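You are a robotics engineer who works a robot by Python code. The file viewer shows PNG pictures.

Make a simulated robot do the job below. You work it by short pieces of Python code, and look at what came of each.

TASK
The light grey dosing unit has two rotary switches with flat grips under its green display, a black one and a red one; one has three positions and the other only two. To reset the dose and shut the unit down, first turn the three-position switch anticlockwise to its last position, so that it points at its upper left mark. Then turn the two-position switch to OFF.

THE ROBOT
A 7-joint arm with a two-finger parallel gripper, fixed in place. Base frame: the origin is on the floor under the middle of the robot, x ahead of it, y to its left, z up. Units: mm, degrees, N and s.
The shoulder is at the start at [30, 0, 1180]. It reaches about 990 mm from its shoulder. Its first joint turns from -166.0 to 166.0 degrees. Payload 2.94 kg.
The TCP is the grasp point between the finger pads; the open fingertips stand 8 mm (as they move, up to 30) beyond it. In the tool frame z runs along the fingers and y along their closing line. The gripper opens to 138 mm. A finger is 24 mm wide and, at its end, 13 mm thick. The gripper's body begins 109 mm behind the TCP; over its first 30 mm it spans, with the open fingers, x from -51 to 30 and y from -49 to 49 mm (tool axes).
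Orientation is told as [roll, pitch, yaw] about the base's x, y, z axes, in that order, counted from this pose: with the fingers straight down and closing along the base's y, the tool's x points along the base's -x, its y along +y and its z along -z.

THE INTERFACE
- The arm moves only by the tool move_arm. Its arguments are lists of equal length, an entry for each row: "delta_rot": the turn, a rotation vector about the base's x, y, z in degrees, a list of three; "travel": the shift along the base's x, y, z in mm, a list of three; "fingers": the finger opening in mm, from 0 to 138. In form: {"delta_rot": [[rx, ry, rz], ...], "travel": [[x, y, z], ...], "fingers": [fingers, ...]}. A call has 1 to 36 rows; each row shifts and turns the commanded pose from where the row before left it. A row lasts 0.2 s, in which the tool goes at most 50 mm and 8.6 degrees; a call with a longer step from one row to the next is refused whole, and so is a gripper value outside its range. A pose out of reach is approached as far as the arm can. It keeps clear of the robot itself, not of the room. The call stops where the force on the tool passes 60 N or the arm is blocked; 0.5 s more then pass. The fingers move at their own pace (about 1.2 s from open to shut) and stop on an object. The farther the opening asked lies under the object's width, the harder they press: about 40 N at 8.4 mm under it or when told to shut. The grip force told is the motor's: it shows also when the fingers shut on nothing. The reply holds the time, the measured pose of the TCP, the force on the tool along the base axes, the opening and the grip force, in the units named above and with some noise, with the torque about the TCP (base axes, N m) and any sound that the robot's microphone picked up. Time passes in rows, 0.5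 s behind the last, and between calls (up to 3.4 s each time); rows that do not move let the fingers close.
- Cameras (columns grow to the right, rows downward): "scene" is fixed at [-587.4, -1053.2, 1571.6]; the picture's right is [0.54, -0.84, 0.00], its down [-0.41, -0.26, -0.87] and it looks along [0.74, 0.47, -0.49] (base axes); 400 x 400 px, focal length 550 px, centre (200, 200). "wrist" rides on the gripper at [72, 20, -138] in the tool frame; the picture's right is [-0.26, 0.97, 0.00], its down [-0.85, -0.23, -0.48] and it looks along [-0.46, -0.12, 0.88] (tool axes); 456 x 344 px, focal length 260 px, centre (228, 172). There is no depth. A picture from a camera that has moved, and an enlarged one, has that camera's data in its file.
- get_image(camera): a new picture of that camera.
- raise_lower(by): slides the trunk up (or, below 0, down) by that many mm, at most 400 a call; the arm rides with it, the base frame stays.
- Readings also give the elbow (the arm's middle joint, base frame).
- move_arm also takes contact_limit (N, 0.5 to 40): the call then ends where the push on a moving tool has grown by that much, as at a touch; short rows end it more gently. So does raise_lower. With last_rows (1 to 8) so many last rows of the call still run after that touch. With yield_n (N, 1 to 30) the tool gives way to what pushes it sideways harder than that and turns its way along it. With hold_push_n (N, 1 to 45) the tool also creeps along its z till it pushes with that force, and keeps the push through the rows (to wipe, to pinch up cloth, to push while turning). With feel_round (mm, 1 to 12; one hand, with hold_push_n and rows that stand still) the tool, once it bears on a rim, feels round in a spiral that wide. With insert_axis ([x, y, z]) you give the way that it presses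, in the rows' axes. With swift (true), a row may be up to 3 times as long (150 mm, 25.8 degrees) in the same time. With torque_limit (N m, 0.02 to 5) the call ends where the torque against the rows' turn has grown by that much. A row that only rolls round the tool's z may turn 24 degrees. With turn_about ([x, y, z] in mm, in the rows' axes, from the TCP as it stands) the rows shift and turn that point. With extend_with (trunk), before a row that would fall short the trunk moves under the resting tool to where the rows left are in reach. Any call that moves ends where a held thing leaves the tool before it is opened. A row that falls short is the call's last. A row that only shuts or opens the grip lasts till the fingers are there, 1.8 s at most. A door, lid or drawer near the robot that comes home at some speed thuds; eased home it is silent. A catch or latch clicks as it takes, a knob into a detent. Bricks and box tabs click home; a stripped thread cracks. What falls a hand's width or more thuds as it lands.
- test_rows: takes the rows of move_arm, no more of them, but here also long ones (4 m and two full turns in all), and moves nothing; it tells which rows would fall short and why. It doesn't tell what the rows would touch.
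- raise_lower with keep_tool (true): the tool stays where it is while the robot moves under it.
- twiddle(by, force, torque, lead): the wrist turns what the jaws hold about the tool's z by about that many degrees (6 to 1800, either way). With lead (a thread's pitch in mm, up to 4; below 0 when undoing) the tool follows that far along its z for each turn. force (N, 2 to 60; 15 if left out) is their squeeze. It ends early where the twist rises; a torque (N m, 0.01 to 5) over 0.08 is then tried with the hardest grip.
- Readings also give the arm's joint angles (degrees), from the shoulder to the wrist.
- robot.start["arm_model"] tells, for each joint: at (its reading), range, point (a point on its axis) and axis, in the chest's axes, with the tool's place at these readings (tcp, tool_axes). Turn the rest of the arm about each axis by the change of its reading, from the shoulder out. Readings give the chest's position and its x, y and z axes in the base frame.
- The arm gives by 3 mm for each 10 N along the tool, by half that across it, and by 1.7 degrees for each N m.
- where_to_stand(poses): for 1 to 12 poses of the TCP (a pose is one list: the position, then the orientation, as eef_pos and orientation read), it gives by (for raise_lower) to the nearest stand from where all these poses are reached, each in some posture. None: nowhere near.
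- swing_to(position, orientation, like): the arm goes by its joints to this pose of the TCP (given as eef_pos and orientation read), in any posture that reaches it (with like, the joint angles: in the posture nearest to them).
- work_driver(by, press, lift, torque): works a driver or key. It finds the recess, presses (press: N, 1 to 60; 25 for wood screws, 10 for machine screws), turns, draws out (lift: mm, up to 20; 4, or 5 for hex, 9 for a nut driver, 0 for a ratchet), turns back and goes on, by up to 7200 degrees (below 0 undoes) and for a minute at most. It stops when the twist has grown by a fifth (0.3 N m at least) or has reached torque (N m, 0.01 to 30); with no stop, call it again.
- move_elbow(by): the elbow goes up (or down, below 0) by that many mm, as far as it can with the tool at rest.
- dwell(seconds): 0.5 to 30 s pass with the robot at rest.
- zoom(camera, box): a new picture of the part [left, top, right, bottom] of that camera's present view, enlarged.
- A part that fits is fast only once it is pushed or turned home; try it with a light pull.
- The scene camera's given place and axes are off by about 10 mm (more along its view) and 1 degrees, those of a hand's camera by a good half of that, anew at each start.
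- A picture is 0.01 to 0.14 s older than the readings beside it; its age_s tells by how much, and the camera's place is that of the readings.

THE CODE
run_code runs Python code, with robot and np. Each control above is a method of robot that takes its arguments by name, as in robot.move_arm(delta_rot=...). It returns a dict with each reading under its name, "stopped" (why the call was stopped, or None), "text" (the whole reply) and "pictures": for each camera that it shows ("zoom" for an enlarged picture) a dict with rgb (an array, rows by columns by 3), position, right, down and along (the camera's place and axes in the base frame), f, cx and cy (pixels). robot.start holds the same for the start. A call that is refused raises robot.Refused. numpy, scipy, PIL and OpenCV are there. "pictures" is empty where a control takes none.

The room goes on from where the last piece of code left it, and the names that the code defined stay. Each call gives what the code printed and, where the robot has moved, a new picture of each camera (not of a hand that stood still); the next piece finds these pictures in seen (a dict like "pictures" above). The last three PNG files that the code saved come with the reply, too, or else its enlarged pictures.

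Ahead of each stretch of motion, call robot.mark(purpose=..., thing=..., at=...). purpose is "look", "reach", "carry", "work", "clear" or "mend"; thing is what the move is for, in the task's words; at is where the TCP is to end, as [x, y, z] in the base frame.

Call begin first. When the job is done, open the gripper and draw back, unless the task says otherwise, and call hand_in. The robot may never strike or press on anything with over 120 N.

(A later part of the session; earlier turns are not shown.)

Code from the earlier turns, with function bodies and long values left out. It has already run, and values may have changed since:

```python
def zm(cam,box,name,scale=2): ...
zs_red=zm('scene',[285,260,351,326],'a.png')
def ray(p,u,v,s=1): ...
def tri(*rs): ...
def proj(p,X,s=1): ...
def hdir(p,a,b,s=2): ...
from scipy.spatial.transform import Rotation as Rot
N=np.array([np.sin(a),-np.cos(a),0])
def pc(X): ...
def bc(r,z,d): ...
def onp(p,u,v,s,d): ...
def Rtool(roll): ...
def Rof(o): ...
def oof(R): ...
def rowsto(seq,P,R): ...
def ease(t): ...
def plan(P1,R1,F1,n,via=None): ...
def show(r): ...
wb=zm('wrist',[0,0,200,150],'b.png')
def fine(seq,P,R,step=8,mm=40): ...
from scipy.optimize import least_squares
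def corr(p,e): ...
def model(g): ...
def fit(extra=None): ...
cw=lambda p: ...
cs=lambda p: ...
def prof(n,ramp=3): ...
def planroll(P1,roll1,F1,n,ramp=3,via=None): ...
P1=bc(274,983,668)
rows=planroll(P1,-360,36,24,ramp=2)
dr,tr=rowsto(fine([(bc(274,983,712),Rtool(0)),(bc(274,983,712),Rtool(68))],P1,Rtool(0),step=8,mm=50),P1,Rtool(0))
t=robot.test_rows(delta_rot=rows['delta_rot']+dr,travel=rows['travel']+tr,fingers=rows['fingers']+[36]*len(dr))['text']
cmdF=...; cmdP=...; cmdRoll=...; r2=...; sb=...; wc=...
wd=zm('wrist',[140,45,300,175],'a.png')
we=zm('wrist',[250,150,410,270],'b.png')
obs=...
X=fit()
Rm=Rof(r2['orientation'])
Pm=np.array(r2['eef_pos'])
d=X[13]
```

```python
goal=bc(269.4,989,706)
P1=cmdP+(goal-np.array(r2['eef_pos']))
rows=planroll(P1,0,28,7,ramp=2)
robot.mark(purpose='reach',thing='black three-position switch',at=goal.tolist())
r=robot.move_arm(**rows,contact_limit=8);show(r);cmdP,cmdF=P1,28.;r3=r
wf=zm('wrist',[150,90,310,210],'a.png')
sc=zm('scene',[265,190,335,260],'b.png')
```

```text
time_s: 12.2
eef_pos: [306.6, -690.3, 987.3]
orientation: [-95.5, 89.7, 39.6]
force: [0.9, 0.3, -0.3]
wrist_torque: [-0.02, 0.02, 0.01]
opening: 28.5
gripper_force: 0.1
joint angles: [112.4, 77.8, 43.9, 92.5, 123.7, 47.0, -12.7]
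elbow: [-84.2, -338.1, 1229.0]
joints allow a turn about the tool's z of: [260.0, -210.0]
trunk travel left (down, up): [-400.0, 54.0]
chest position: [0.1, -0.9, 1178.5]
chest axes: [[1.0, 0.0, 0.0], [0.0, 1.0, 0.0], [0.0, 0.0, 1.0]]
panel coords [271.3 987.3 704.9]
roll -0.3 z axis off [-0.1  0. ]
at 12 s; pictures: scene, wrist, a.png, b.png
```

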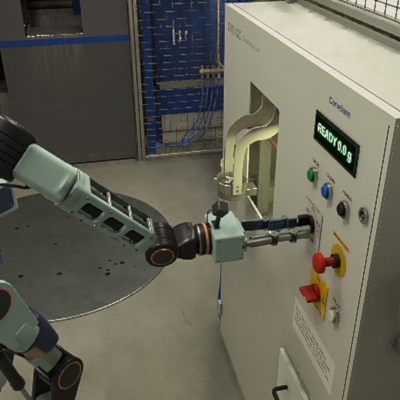

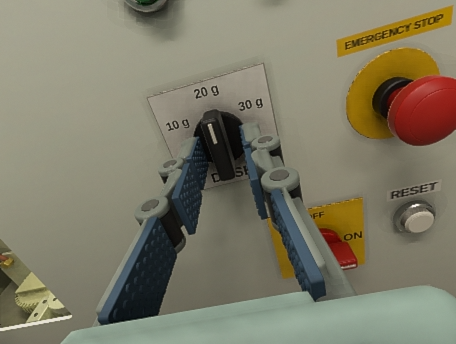

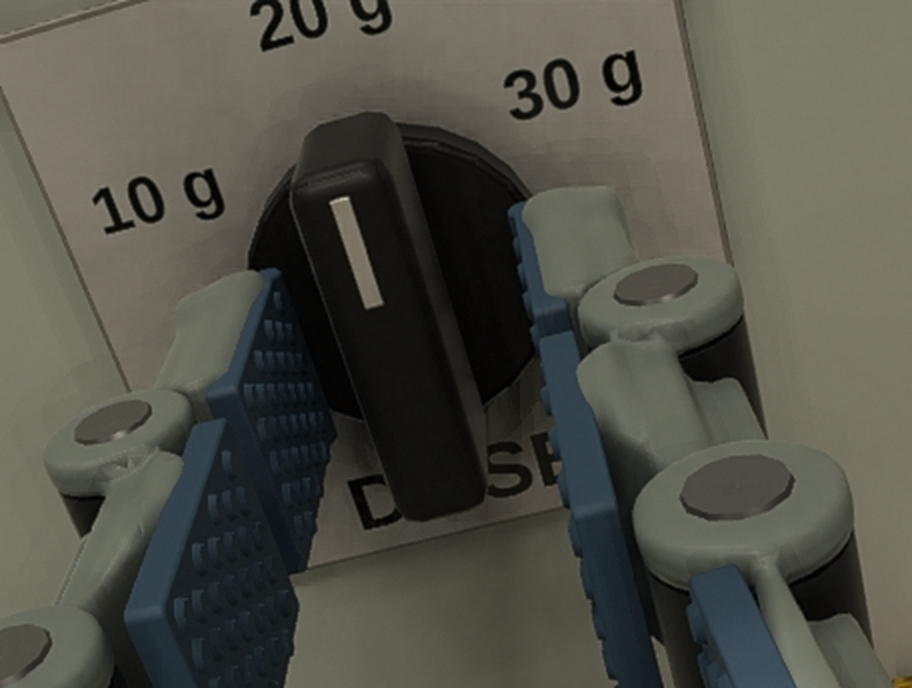

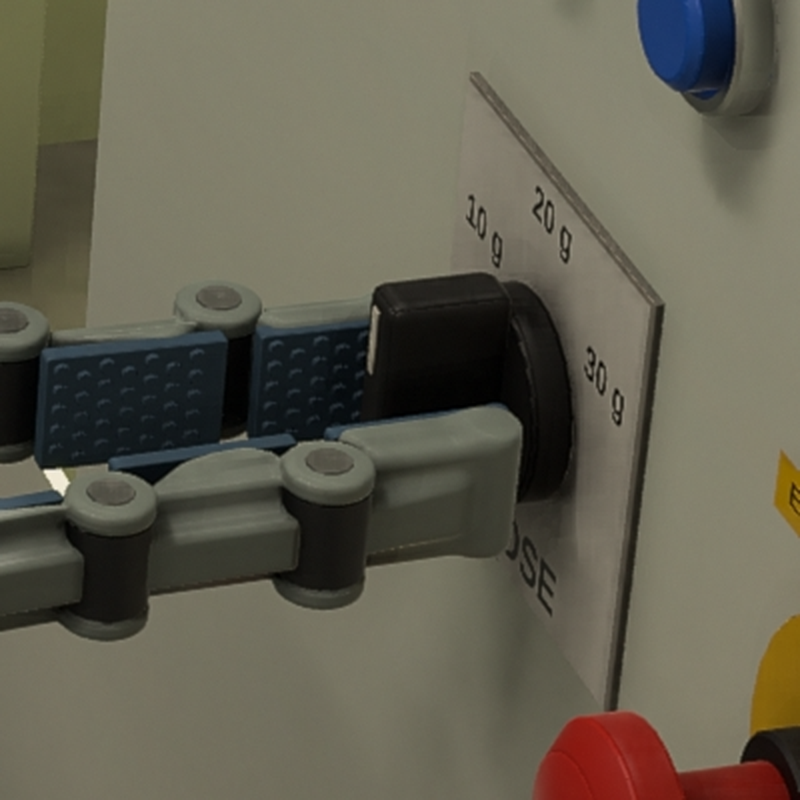

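```python
q=cw(wf)
print('mark',onp(q,340,198,2,715.3),onp(q,375,308,2,715.3))
for nm,uv in {'Lup':(279,271),'Rup':(509,209),'Llow':(336,437)}.items(): print(nm,onp(q,*uv,2,704.9+28.3))
for nm,uv in {'Lpiv':(113,423),'Rpiv':(655,285)}.items(): print(nm,onp(q,*uv,2,704.9-9.6))
```

```text
mark [ 269.8 1010.4  715.3] [269.7 997.  715.3]
Lup [256.7 998.  733.2]
Rup [286.3 998.  733.2]
Llow [256.4 973.8 733.2]
Lpiv [ 243.4 1000.   695.3]
Rpiv [299.9 999.7 695.3]
at 12 s; pictures: none, as the robot has not moved
```

```python
dv=bc(-1.8,2.2,1.5)
robot.mark(purpose='reach',thing='black three-position switch',at=(np.array(r3['eef_pos'])+dv).tolist())
r=robot.move_arm(delta_rot=[[0,0,0]]*3,travel=[(dv/2).tolist(),(dv/2).tolist(),[0,0,0]],fingers=[22,16,0]);show(r);cmdP=cmdP+dv;cmdF=0.;r4=r
wg=zm('wrist',[150,90,310,210],'a.png')
```

```text
time_s: 13.5
eef_pos: [308.8, -691.0, 991.3]
orientation: [-97.8, 89.8, 37.2]
force: [-2.4, -1.1, -0.5]
wrist_torque: [-0.01, -0.01, -0.03]
opening: 12.1
gripper_force: 39.7
joint angles: [112.2, 77.4, 44.1, 92.8, 124.4, 47.0, -13.2]
elbow: [-83.4, -337.8, 1234.0]
joints allow a turn about the tool's z of: [260.0, -210.0]
trunk travel left (down, up): [-400.0, 54.0]
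chest position: [-0.1, -1.0, 1178.5]
chest axes: [[1.0, 0.0, 0.0002], [0.0, 1.0, 0.0001], [-0.0002, -0.0001, 1.0]]
panel coords [270.3 991.3 707. ]
roll -0.2 z axis off [0. 0.]
at 14 s; pictures: scene, wrist, a.png
```

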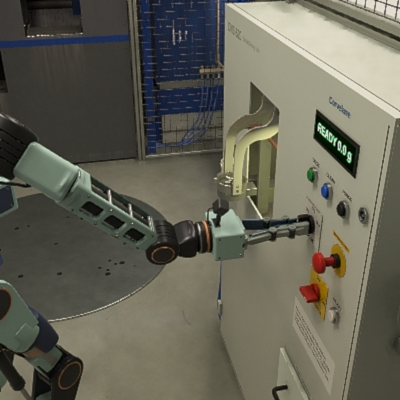

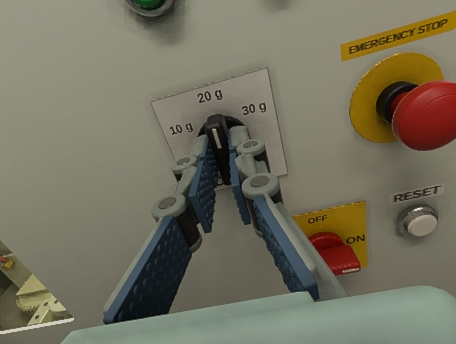

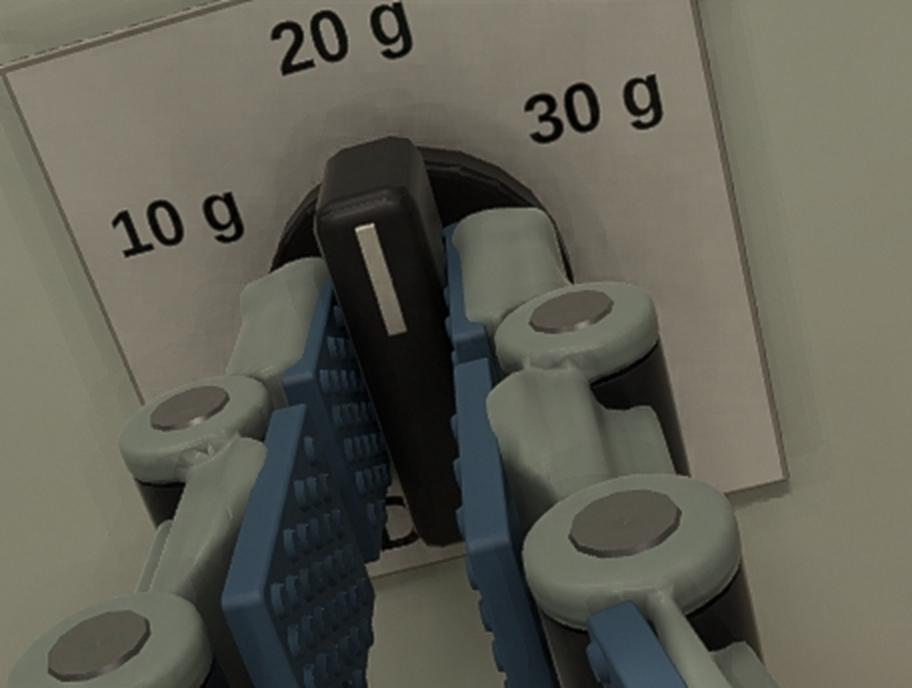

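```python
P1=cmdP+bc(0,-1,0)
rows=planroll(P1,60,0,12,ramp=2)
robot.mark(purpose='work',thing='black three-position switch',at=bc(270,990,707).tolist())
r=robot.move_arm(**rows,torque_limit=1.2);show(r);r5=r
print('torque about axis',np.array(r['wrist_torque'])@N)
wh=zm('wrist',[140,60,320,210],'a.png')
sd_=zm('scene',[265,190,335,260],'b.png')
```

```text
time_s: 16.2
eef_pos: [309.1, -690.7, 991.1]
orientation: [90.2, 30.2, -135.0]
force: [-2.0, -1.2, 0.9]
wrist_torque: [-0.15, -0.12, -0.09]
opening: 12.1
gripper_force: 39.4
joint angles: [102.6, 70.7, 30.2, 92.7, 129.7, 56.6, -64.3]
elbow: [-30.6, -347.1, 1267.6]
joints allow a turn about the tool's z of: [320.0, -150.0]
trunk travel left (down, up): [-400.0, 54.0]
chest position: [-0.4, -0.7, 1179.4]
chest axes: [[1.0, 0.0, 0.0001], [0.0, 1.0, 0.0002], [-0.0001, -0.0002, 1.0]]
heard: click
panel coords [269.8 991.1 707. ]
roll 59.8 z axis off [0.1 0.2]
torque about axis -0.02121320343559641
at 16 s; pictures: scene, wrist, a.png, b.png
```

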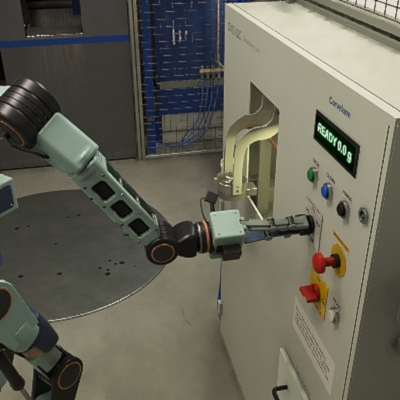

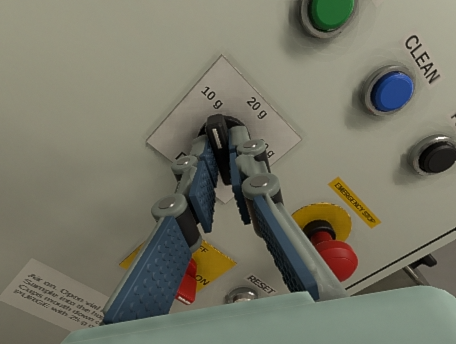

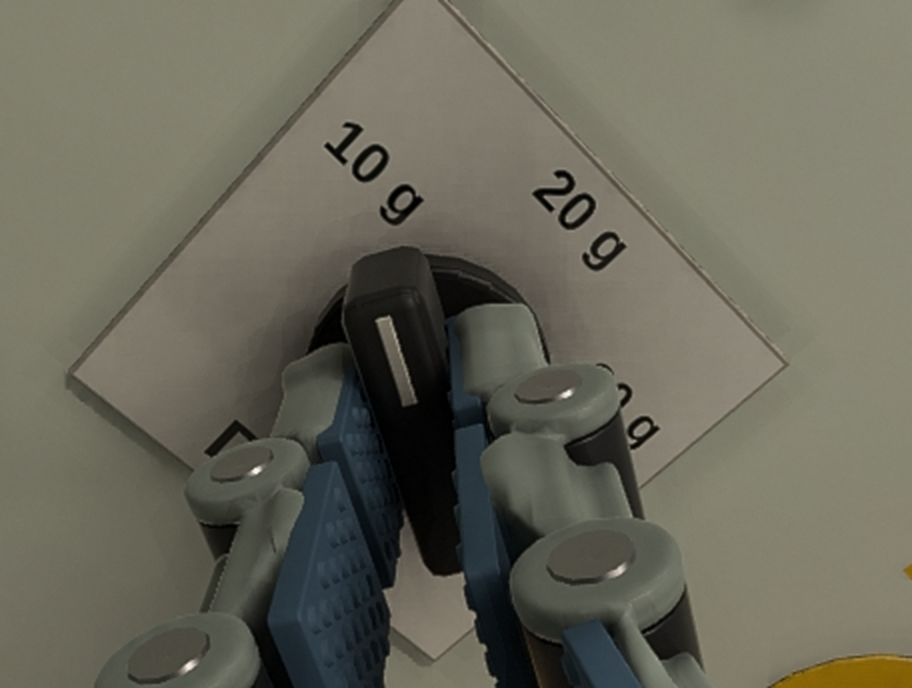

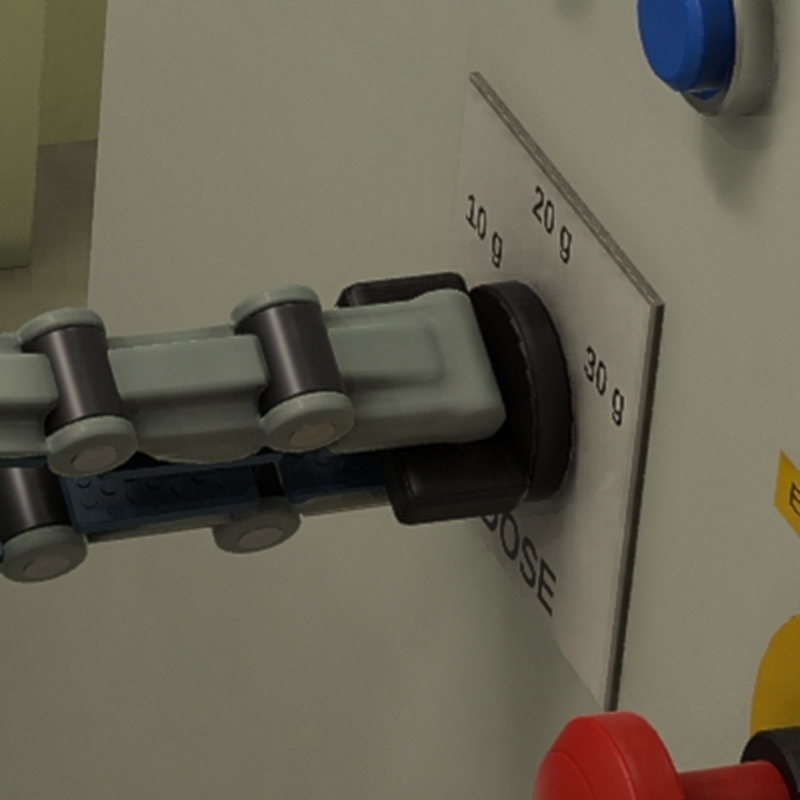

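```python
cmdP=P1;cmdRoll=60.
for ra in (90,-90):
    seq=fine([(bc(270,990,665),Rtool(60))],cmdP,Rtool(60),mm=50)
    seq+=fine([(bc(330,858,665),Rtool(ra)),(bc(330,858,707),Rtool(ra)),(bc(330,858,707),Rtool(ra+98))],*seq[-1],step=8.5,mm=50)
    dr,tr=rowsto(seq,cmdP,Rtool(60));print(ra,len(dr),robot.test_rows(delta_rot=dr,travel=tr,fingers=[30]*len(dr))['text'])
# own model: joint angles over the elbow's swivel at the end of the red turn
am=robot.start['arm_model'];at=np.array(am['at']);PT=np.array(am['point']);AX=np.array(am['axis']);AX/=np.linalg.norm(AX,axis=1)[:,None]
def fk(q,ch=np.array([0,0,1179.4])):
    R=np.eye(3);t=np.zeros(3);el=None
    for i in range(7):
        Ri=Rot.from_rotvec(AX[i]*np.radians(q[i]-at[i])).as_matrix()
        if i==3: el=R@PT[3]+t+ch
        t=R@(PT[i]-Ri@PT[i])+t;R=R@Ri
    return R@np.array(am['tcp'])+t+ch,R@np.array(am['tool_axes']).T,el
print(fk(r5['joint angles'])[0])
def ik(P,R,q0,q3):
    def res(q):
        p,Rq,_=fk(q);return np.r_[p-P,Rot.from_matrix(Rq@R.T).as_rotvec()*300,(q[2]-q3)*5]
    return least_squares(res,q0).x
for q3 in (45,30,15,0,-15,-30):
    q=ik(bc(330,858,707),Rtool(90),np.array(r5['joint angles'])+[0,0,0,0,0,0,-30],q3);print(q3,q,'end j7',round(q[6]-90,1),fk(q)[2])
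```

```text
90 18 every row is in reach
-90 32 every row is in reach
[ 309.9 -689.9  990.8]
45 [111.8  99.   45.   66.7  99.6  44.7 -89.1] end j7 -179.1 [ -78.2 -335.7 1099.5]
30 [103.7  92.8  30.   66.7 112.8  54.7 -85.3] end j7 -175.3 [ -38.3 -352.  1132.5]
15 [ 94.7  89.   15.   66.7 124.8  63.5 -79.7] end j7 -169.7 [   9.1 -360.  1152.5]
0 [ 85.3  87.8  -0.   66.7 136.7  70.8 -72.8] end j7 -162.8 [  59.4 -359.9 1159.2]
-15 [ 75.9  89.  -15.   66.7 149.   76.7 -64.7] end j7 -154.7 [ 109.  -351.9 1152.6]
-30 [ 67.   92.7 -30.   66.7 162.2  80.8 -55.5] end j7 -145.5 [ 154.4 -336.3 1132.6]
at 16 s; pictures: scene, wrist
```

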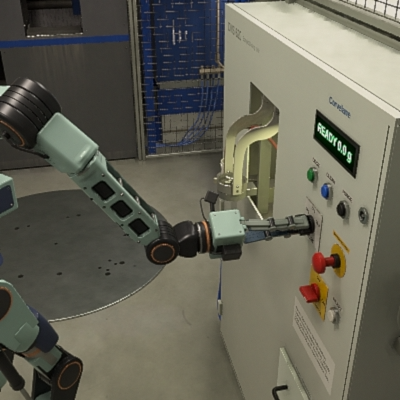

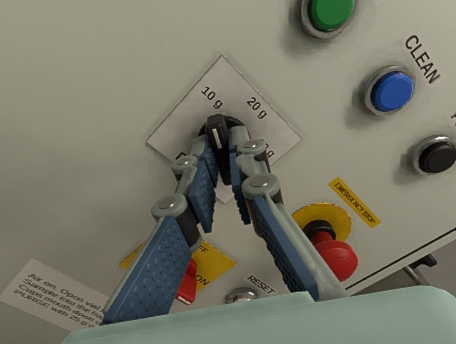

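```python
off=cmdP-np.array(r5['eef_pos']);print('cmd-measured',pc(off))
c0=pc(cmdP)
robot.mark(purpose='clear',thing='black three-position switch',at=bc(270,991,707).tolist())
r=robot.move_arm(delta_rot=[[0,0,0]],travel=[[0,0,0]],fingers=[30]);print(r['opening'],r['force'],r['stopped']);cmdF=30.
assert r['opening']>24
way=[(c0[0],c0[1],c0[2]-5,60),(c0[0],c0[1],c0[2]-15,60),(c0[0],c0[1],c0[2]-28,60),(c0[0]+1,c0[1]-3,c0[2]-40,61),
     (277,976,661,64),(286,956,658,69),(297,932,657,74),(308,907,657,79),(318,885,658,84),(325,869,661,87.5),(329,861,666,89.5),(330,858.5,671,90),(330,858.5,674,90)]
seq=[(bc(*w[:3]),Rtool(w[3])) for w in way]
dr,tr=rowsto(seq,cmdP,Rtool(60))
robot.mark(purpose='reach',thing='red two-position switch',at=seq[-1][0].tolist())
r=robot.move_arm(delta_rot=dr,travel=tr,fingers=[30]*len(dr));show(r);r6=r;cmdP=seq[-1][0];cmdRoll=90.
wi=zm('wrist',[140,45,300,175],'a.png')
se=zm('scene',[280,190,346,256],'b.png')
sf=zm('scene',[265,255,340,330],'c.png')
```

```text
cmd-measured [-0.1 -1.4  1.1]
29.8 [-0.7, -0.6, -0.2] None
time_s: 19.9
eef_pos: [243.2, -709.1, 859.0]
orientation: [90.1, 0.1, -135.0]
force: [0.0, 0.3, 1.2]
wrist_torque: [0.02, 0.01, -0.02]
opening: 29.8
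gripper_force: 0.1
joint angles: [99.9, 87.1, 17.7, 74.2, 121.9, 65.1, -84.2]
elbow: [-22.1, -357.1, 1165.6]
joints allow a turn about the tool's z of: [260.0, -110.0]
trunk travel left (down, up): [-400.0, 54.0]
chest position: [-0.0, -0.4, 1178.2]
chest axes: [[1.0, 0.0, -0.0001], [0.0, 1.0, 0.0], [0.0001, 0.0, 1.0]]
panel coords [329.4 859.  673.4]
roll 89.9 z axis off [0.  0.1]
at 20 s; pictures: scene, wrist, a.png, b.png, c.png
```

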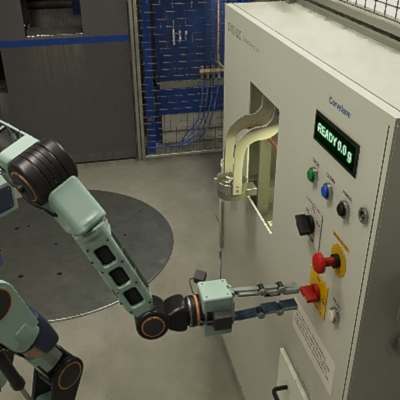

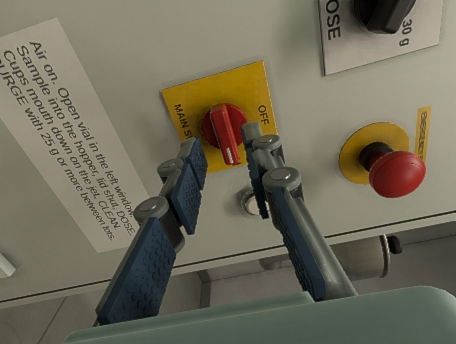

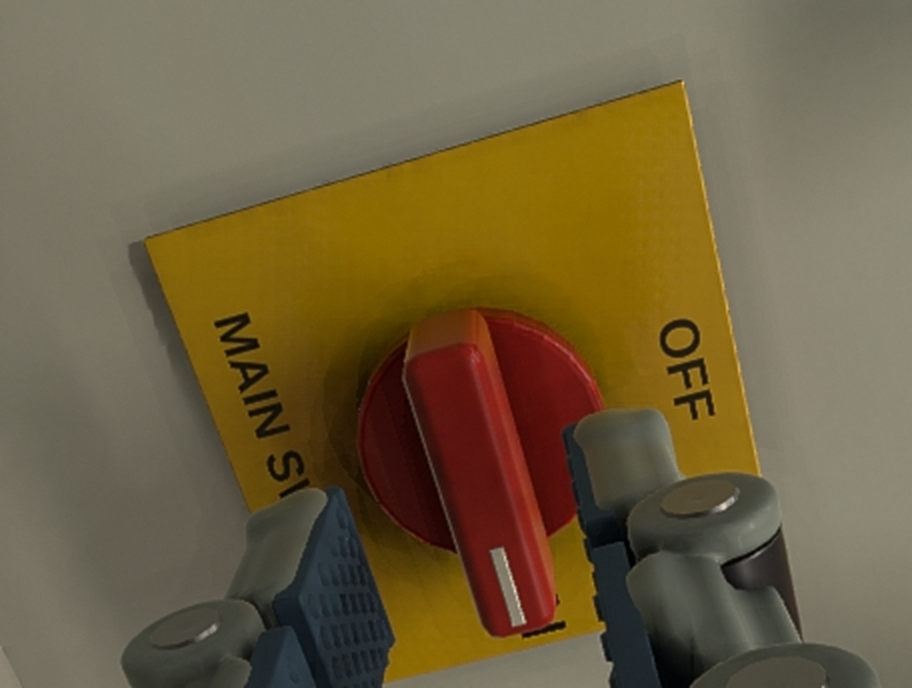

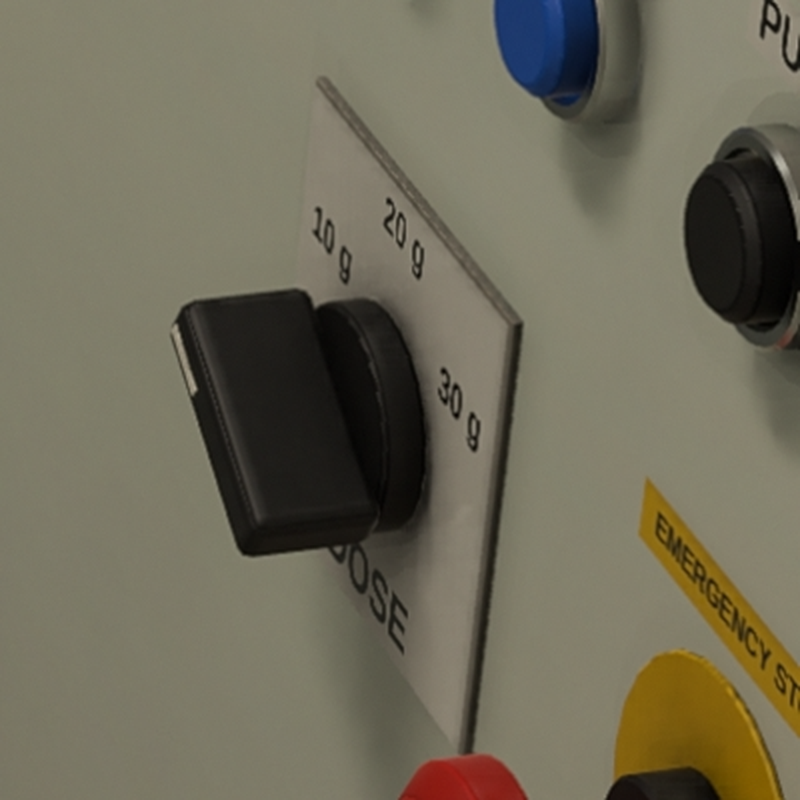

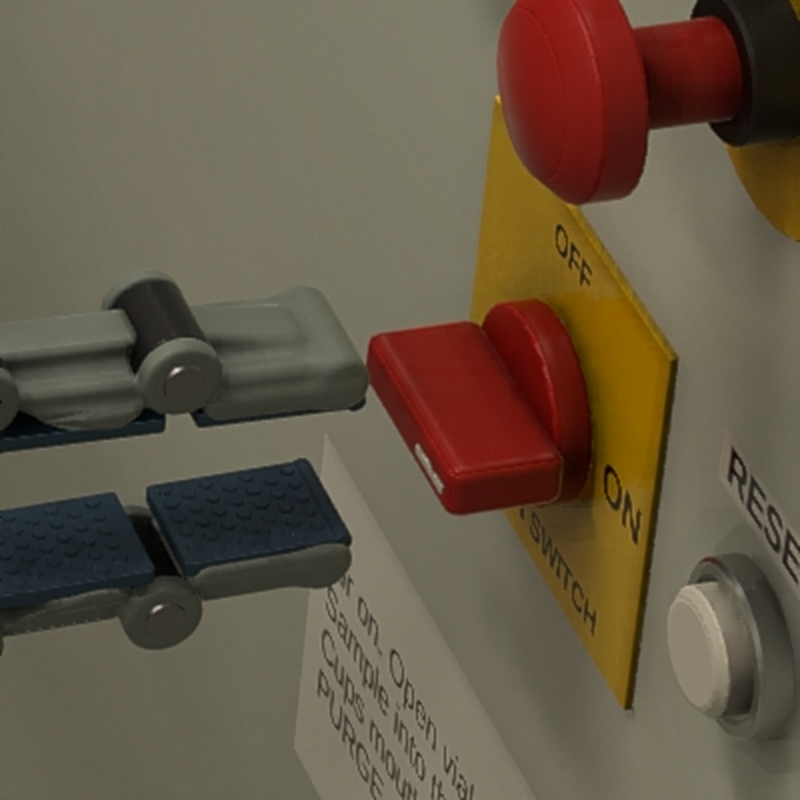

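```python
obs+=[(wi,2,'w',{'yBL':(146,239),'yTL':(683,82),'OFF':(687,370)})]
X=fit()
q=cw(wi);d=X[13]
m0=onp(q,497,549,2,d-32.5);m1=onp(q,519,625,2,d-32.5);print('red mark',m0,m1,'axis r',m0[0]-8.4,m1[0]-21.7)
a0=onp(cs(se),196,393,2,d-32.5);a1=onp(cs(se),175,325,2,d-32.5);print('black mark',a0,a1,np.degrees(np.arctan2(a0[0]-a1[0],a1[1]-a0[1])))
for nm,uv in {'Lup':(341,490),'Rup':(563,430),'Llow':(395,640)}.items(): print(nm,onp(q,*uv,2,673.4+28.3))
```

```text
rms 0.77 max 2.3
ew [ 4.1  1.8 -3.1 -1.  -0.2  0.4] es [-5.  -3.1  1.7  0.3 -0.3  0.4]
h 44.7 +- 0.2 | d 747.2 +- 0.8 | br 269.9 +- 0.2 | bz 988.8 +- 0.2 | bs 41.8 +- 0.1 | yr 329.0 +- 0.2 | yz 860.0 +- 0.3 | ys 41.8 +- 0.1 | gd 32.0 +- 0.2 | m0 8.3 +- 0.3 | m1 21.4 +- 0.3 | d2 -0.2 +- 0.3 | 
marks [ 269.3 1023.   241.7 1006.2  297.  1006.4  328.4  893.8]
red mark [336.8 860.2 714.7] [349.7 860.  714.7] axis r 328.3988993307058 327.9672777206361
black mark [264.7 994.7 714.7] [ 253.5 1001.5  714.7] 58.56894629074403
Lup [317.4 844.2 701.7]
Rup [317.3 874.5 701.7]
Llow [340.7 844.3 701.7]
at 20 s; pictures: none, as the robot has not moved
```

```python
P1=cmdP+bc(-0.6,0.7,33)
rows=planroll(P1,90,26,6,ramp=2)
robot.mark(purpose='reach',thing='red two-position switch',at=P1.tolist())
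r=robot.move_arm(**rows,contact_limit=8);print(r['stopped'],r['force'],pc(np.array(r['eef_pos'])));cmdP=P1;cmdF=26.
if r['stopped'] is None and np.linalg.norm(r['force'])<4:
    r=robot.move_arm(delta_rot=[[0,0,0]],travel=[[0,0,0]],fingers=[0]);cmdF=0.
show(r);r7=r
wj=zm('wrist',[150,90,310,210],'a.png')
rows=planroll(cmdP,184,0,16,ramp=2);print(robot.test_rows(**rows)['text'])
```

```text
None [0.6, -1.1, -0.2] [328.9 860.3 705.6]
time_s: 22.7
eef_pos: [266.8, -731.6, 860.8]
orientation: [90.1, 0.1, -135.0]
force: [0.2, -0.6, 1.3]
mean force: [0.23, 0.12, 0.92]
wrist_torque: [0.02, 0.01, 0.05]
opening: 12.0
gripper_force: 39.5
joint angles: [96.9, 89.1, 18.6, 67.7, 122.6, 61.8, -81.7]
elbow: [-3.8, -362.3, 1152.8]
joints allow a turn about the tool's z of: [260.0, -110.0]
trunk travel left (down, up): [-400.0, 54.0]
chest position: [-0.0, -0.3, 1178.2]
chest axes: [[1.0, 0.0, 0.0], [0.0, 1.0, -0.0001], [0.0, 0.0001, 1.0]]
panel coords [328.7 860.8 706. ]
roll 89.9 z axis off [0.  0.1]
every row is in reach
at 23 s; pictures: scene, wrist, a.png
```

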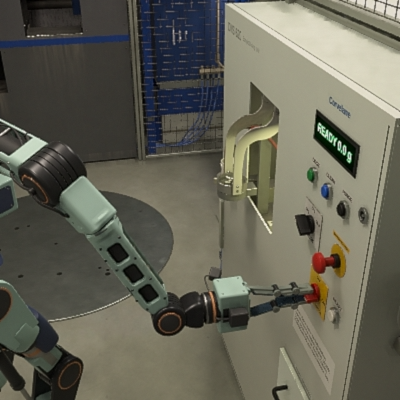

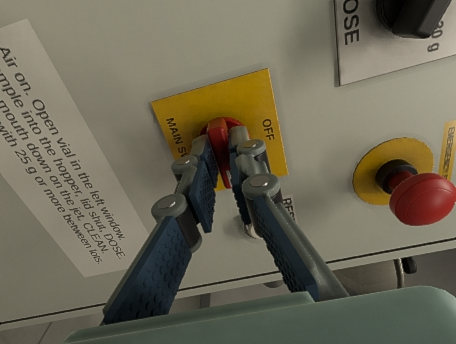

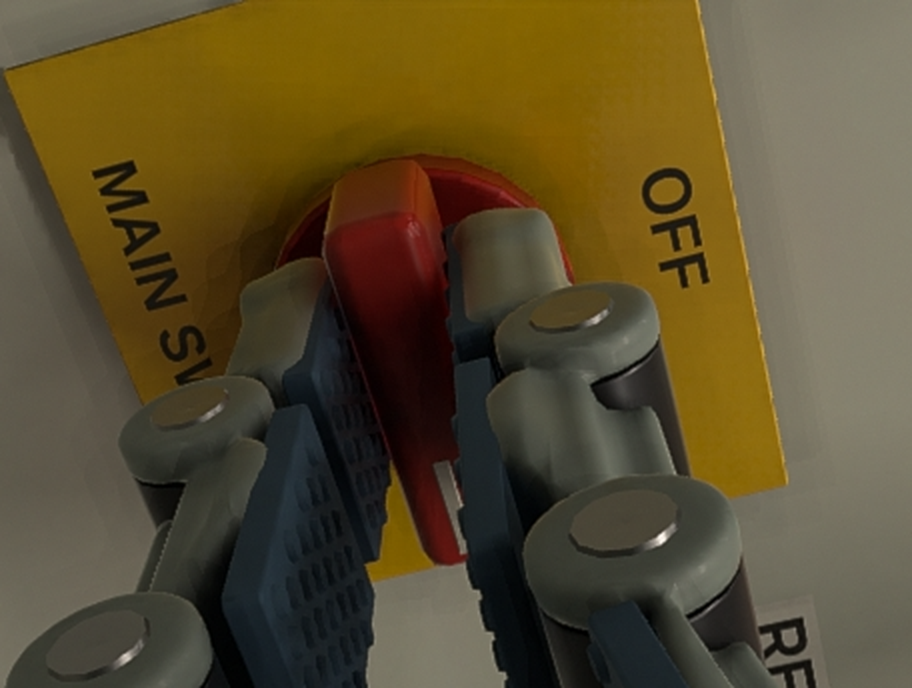

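```python
rows=planroll(cmdP,180,0,16,ramp=2)
robot.mark(purpose='work',thing='red two-position switch',at=cmdP.tolist())
r=robot.move_arm(**rows,torque_limit=1.5);show(r);r8=r
print('torque about axis',np.array(r['wrist_torque'])@N)
wk=zm('wrist',[140,60,320,210],'a.png')
sg=zm('scene',[270,105,390,335],'b.png')
```

```text
time_s: 26.2
eef_pos: [266.0, -733.1, 859.0]
orientation: [153.3, -89.8, 161.7]
force: [0.0, -4.1, -0.7]
wrist_torque: [-0.14, -0.24, 0.05]
opening: 12.0
gripper_force: 39.0
joint angles: [86.6, 87.5, 2.0, 67.2, 135.1, 70.3, -163.9]
elbow: [50.5, -357.1, 1159.8]
joints allow a turn about the tool's z of: [350.0, -20.0]
trunk travel left (down, up): [-400.0, 54.0]
chest position: [0.3, -2.0, 1177.7]
chest axes: [[1.0, 0.0, -0.0001], [0.0, 1.0, 0.0007], [0.0001, -0.0007, 1.0]]
heard: click
panel coords [330.3 859.  706.5]
roll 179.9 z axis off [0.  0.2]
torque about axis 0.07071067811865477
at 26 s; pictures: scene, wrist, a.png, b.png
```

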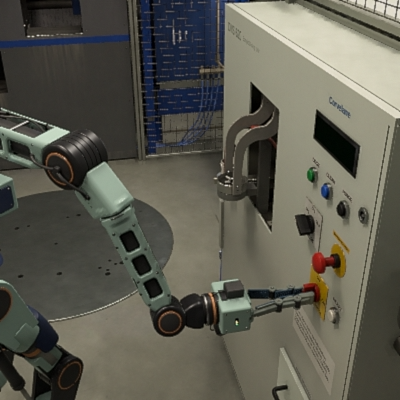

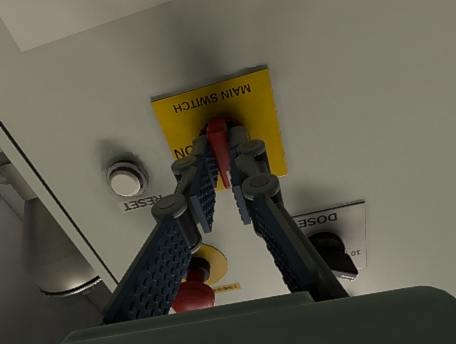

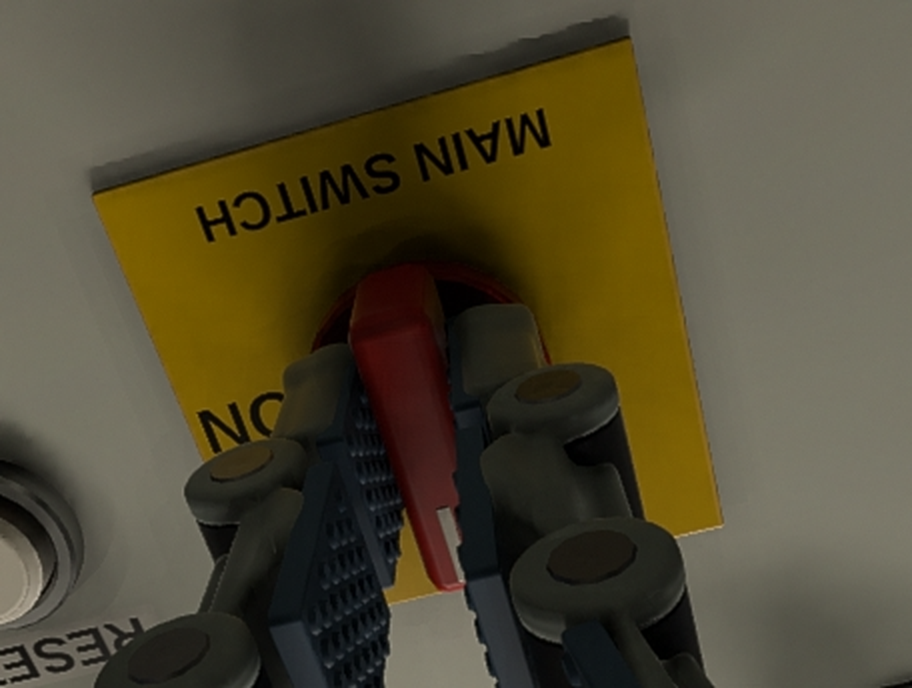

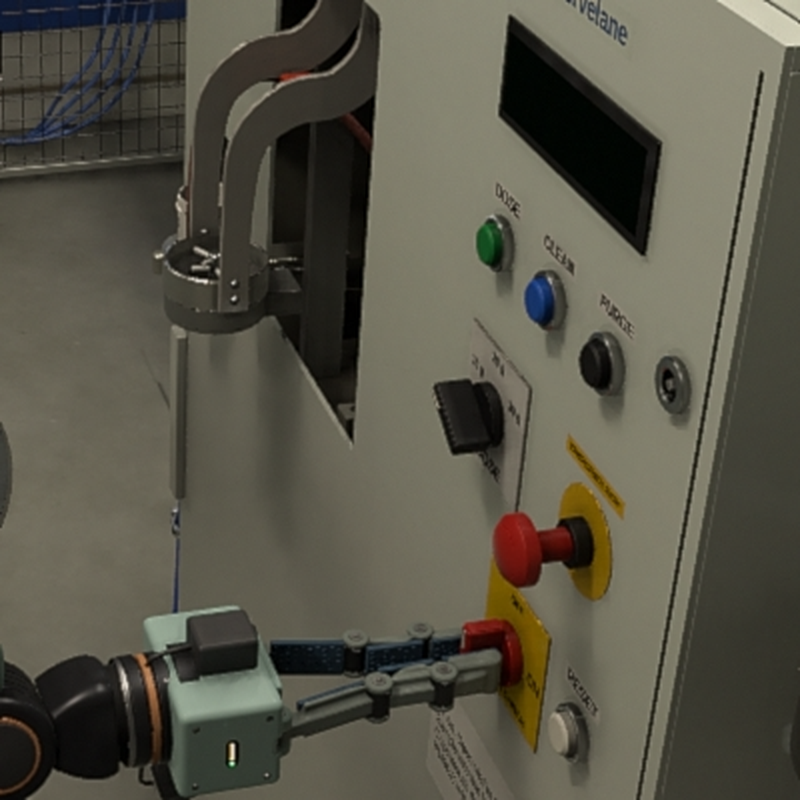

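```python
cmdRoll=180.
P1=cmdP-N*120
robot.mark(purpose='clear',thing='red two-position switch',at=P1.tolist())
r=robot.move_arm(delta_rot=[[0,0,0]],travel=[[0,0,0]],fingers=[32]);cmdF=32.
assert r['opening']>26
rows=planroll(P1,180,80,8,ramp=2)
r=robot.move_arm(**rows);show(r);cmdP=P1
fa=zm('scene',[280,190,346,256],'a.png')
fb=zm('scene',[285,260,351,326],'b.png')
fc=zm('wrist',[110,60,370,270],'c.png')
```

```text
time_s: 28.8
eef_pos: [181.7, -646.7, 859.5]
orientation: [-41.0, -89.9, -4.0]
force: [0.1, 0.4, -0.5]
wrist_torque: [-0.03, -0.01, 0.03]
opening: 79.9
gripper_force: 0.0
joint angles: [93.9, 80.6, -1.4, 89.1, 130.5, 84.3, -171.3]
elbow: [7.3, -361.8, 1196.6]
joints allow a turn about the tool's z of: [360.0, -20.0]
trunk travel left (down, up): [-400.0, 54.0]
chest position: [0.2, -1.3, 1173.8]
chest axes: [[1.0, 0.0, 0.0001], [0.0, 1.0, 0.0], [-0.0001, 0.0, 1.0]]
panel coords [328.8 859.5 585.8]
roll -179.9 z axis off [ 0.  -0.1]
at 29 s; pictures: scene, wrist, a.png, b.png, c.png
```

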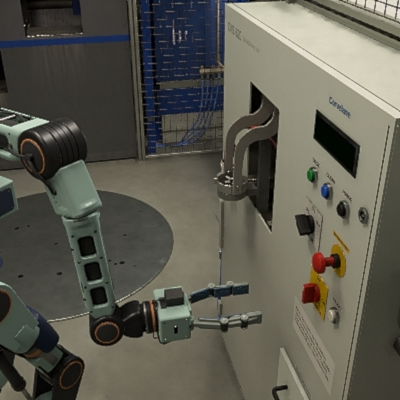

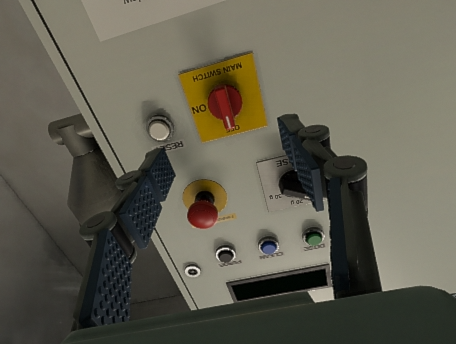

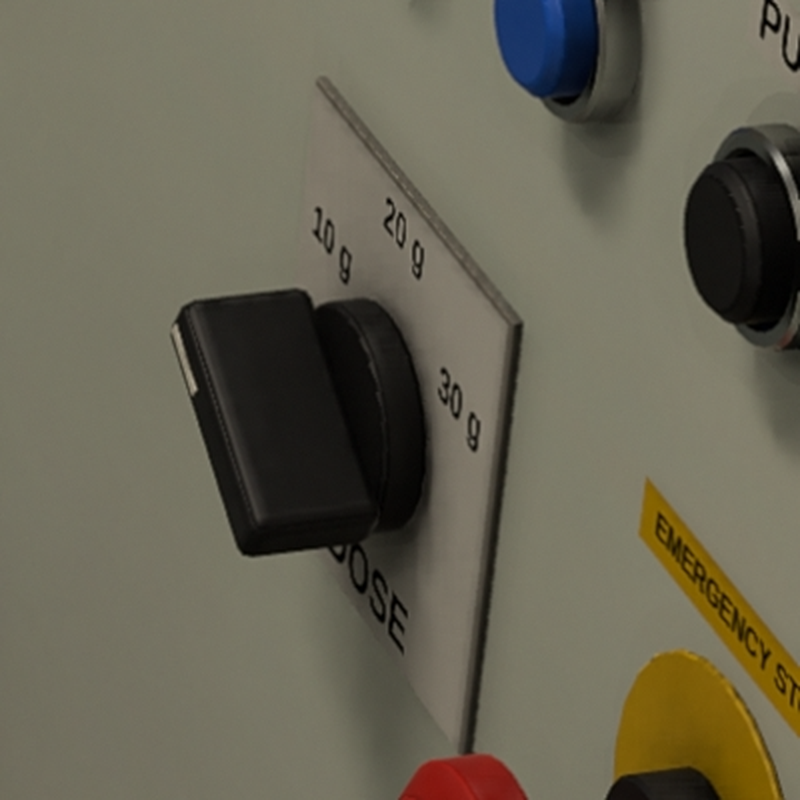

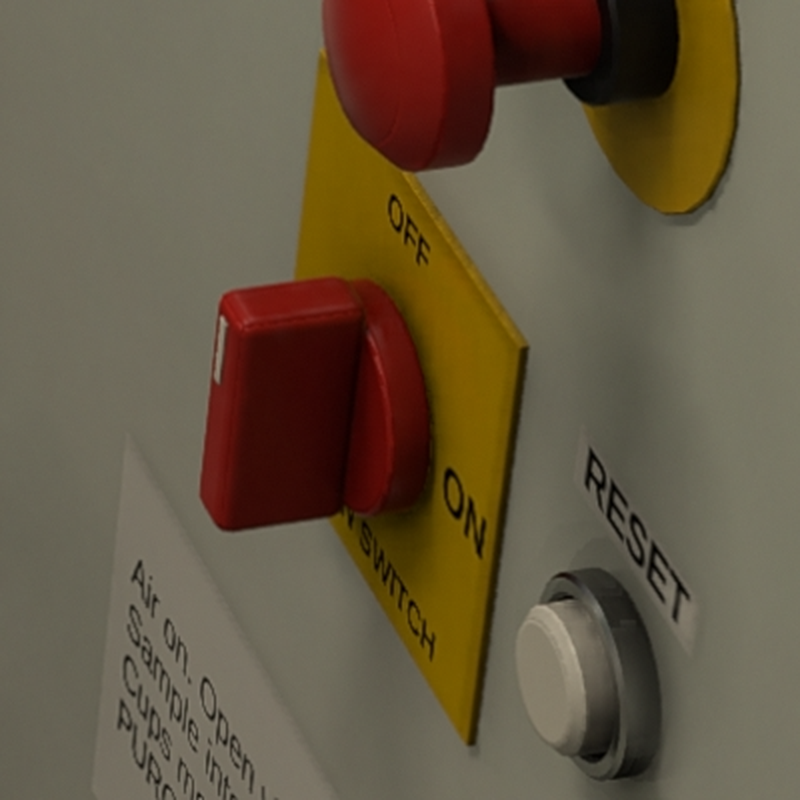

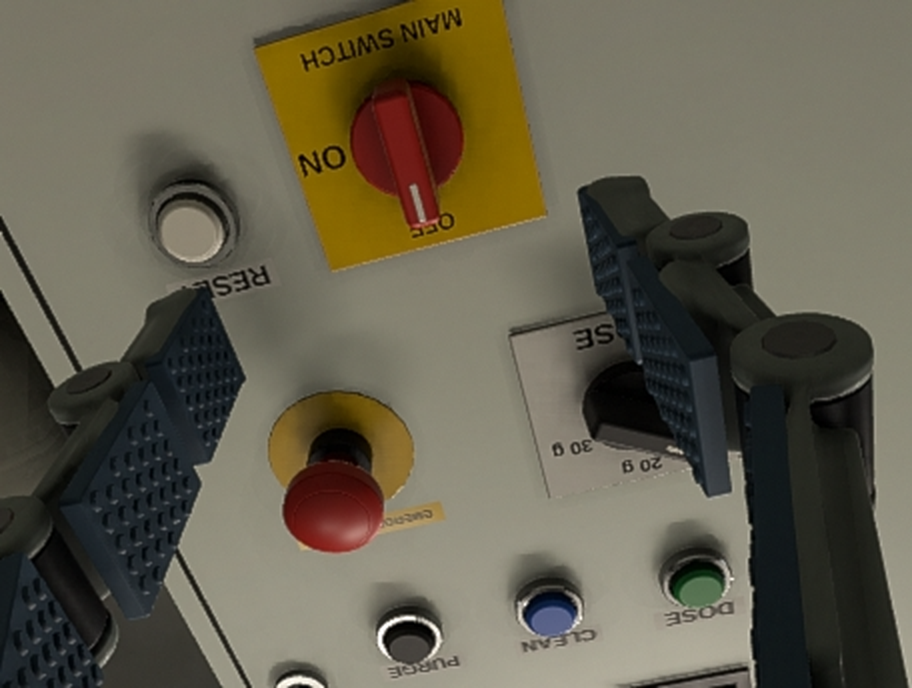

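Request:
hand_in()

```text
Handed in.
```

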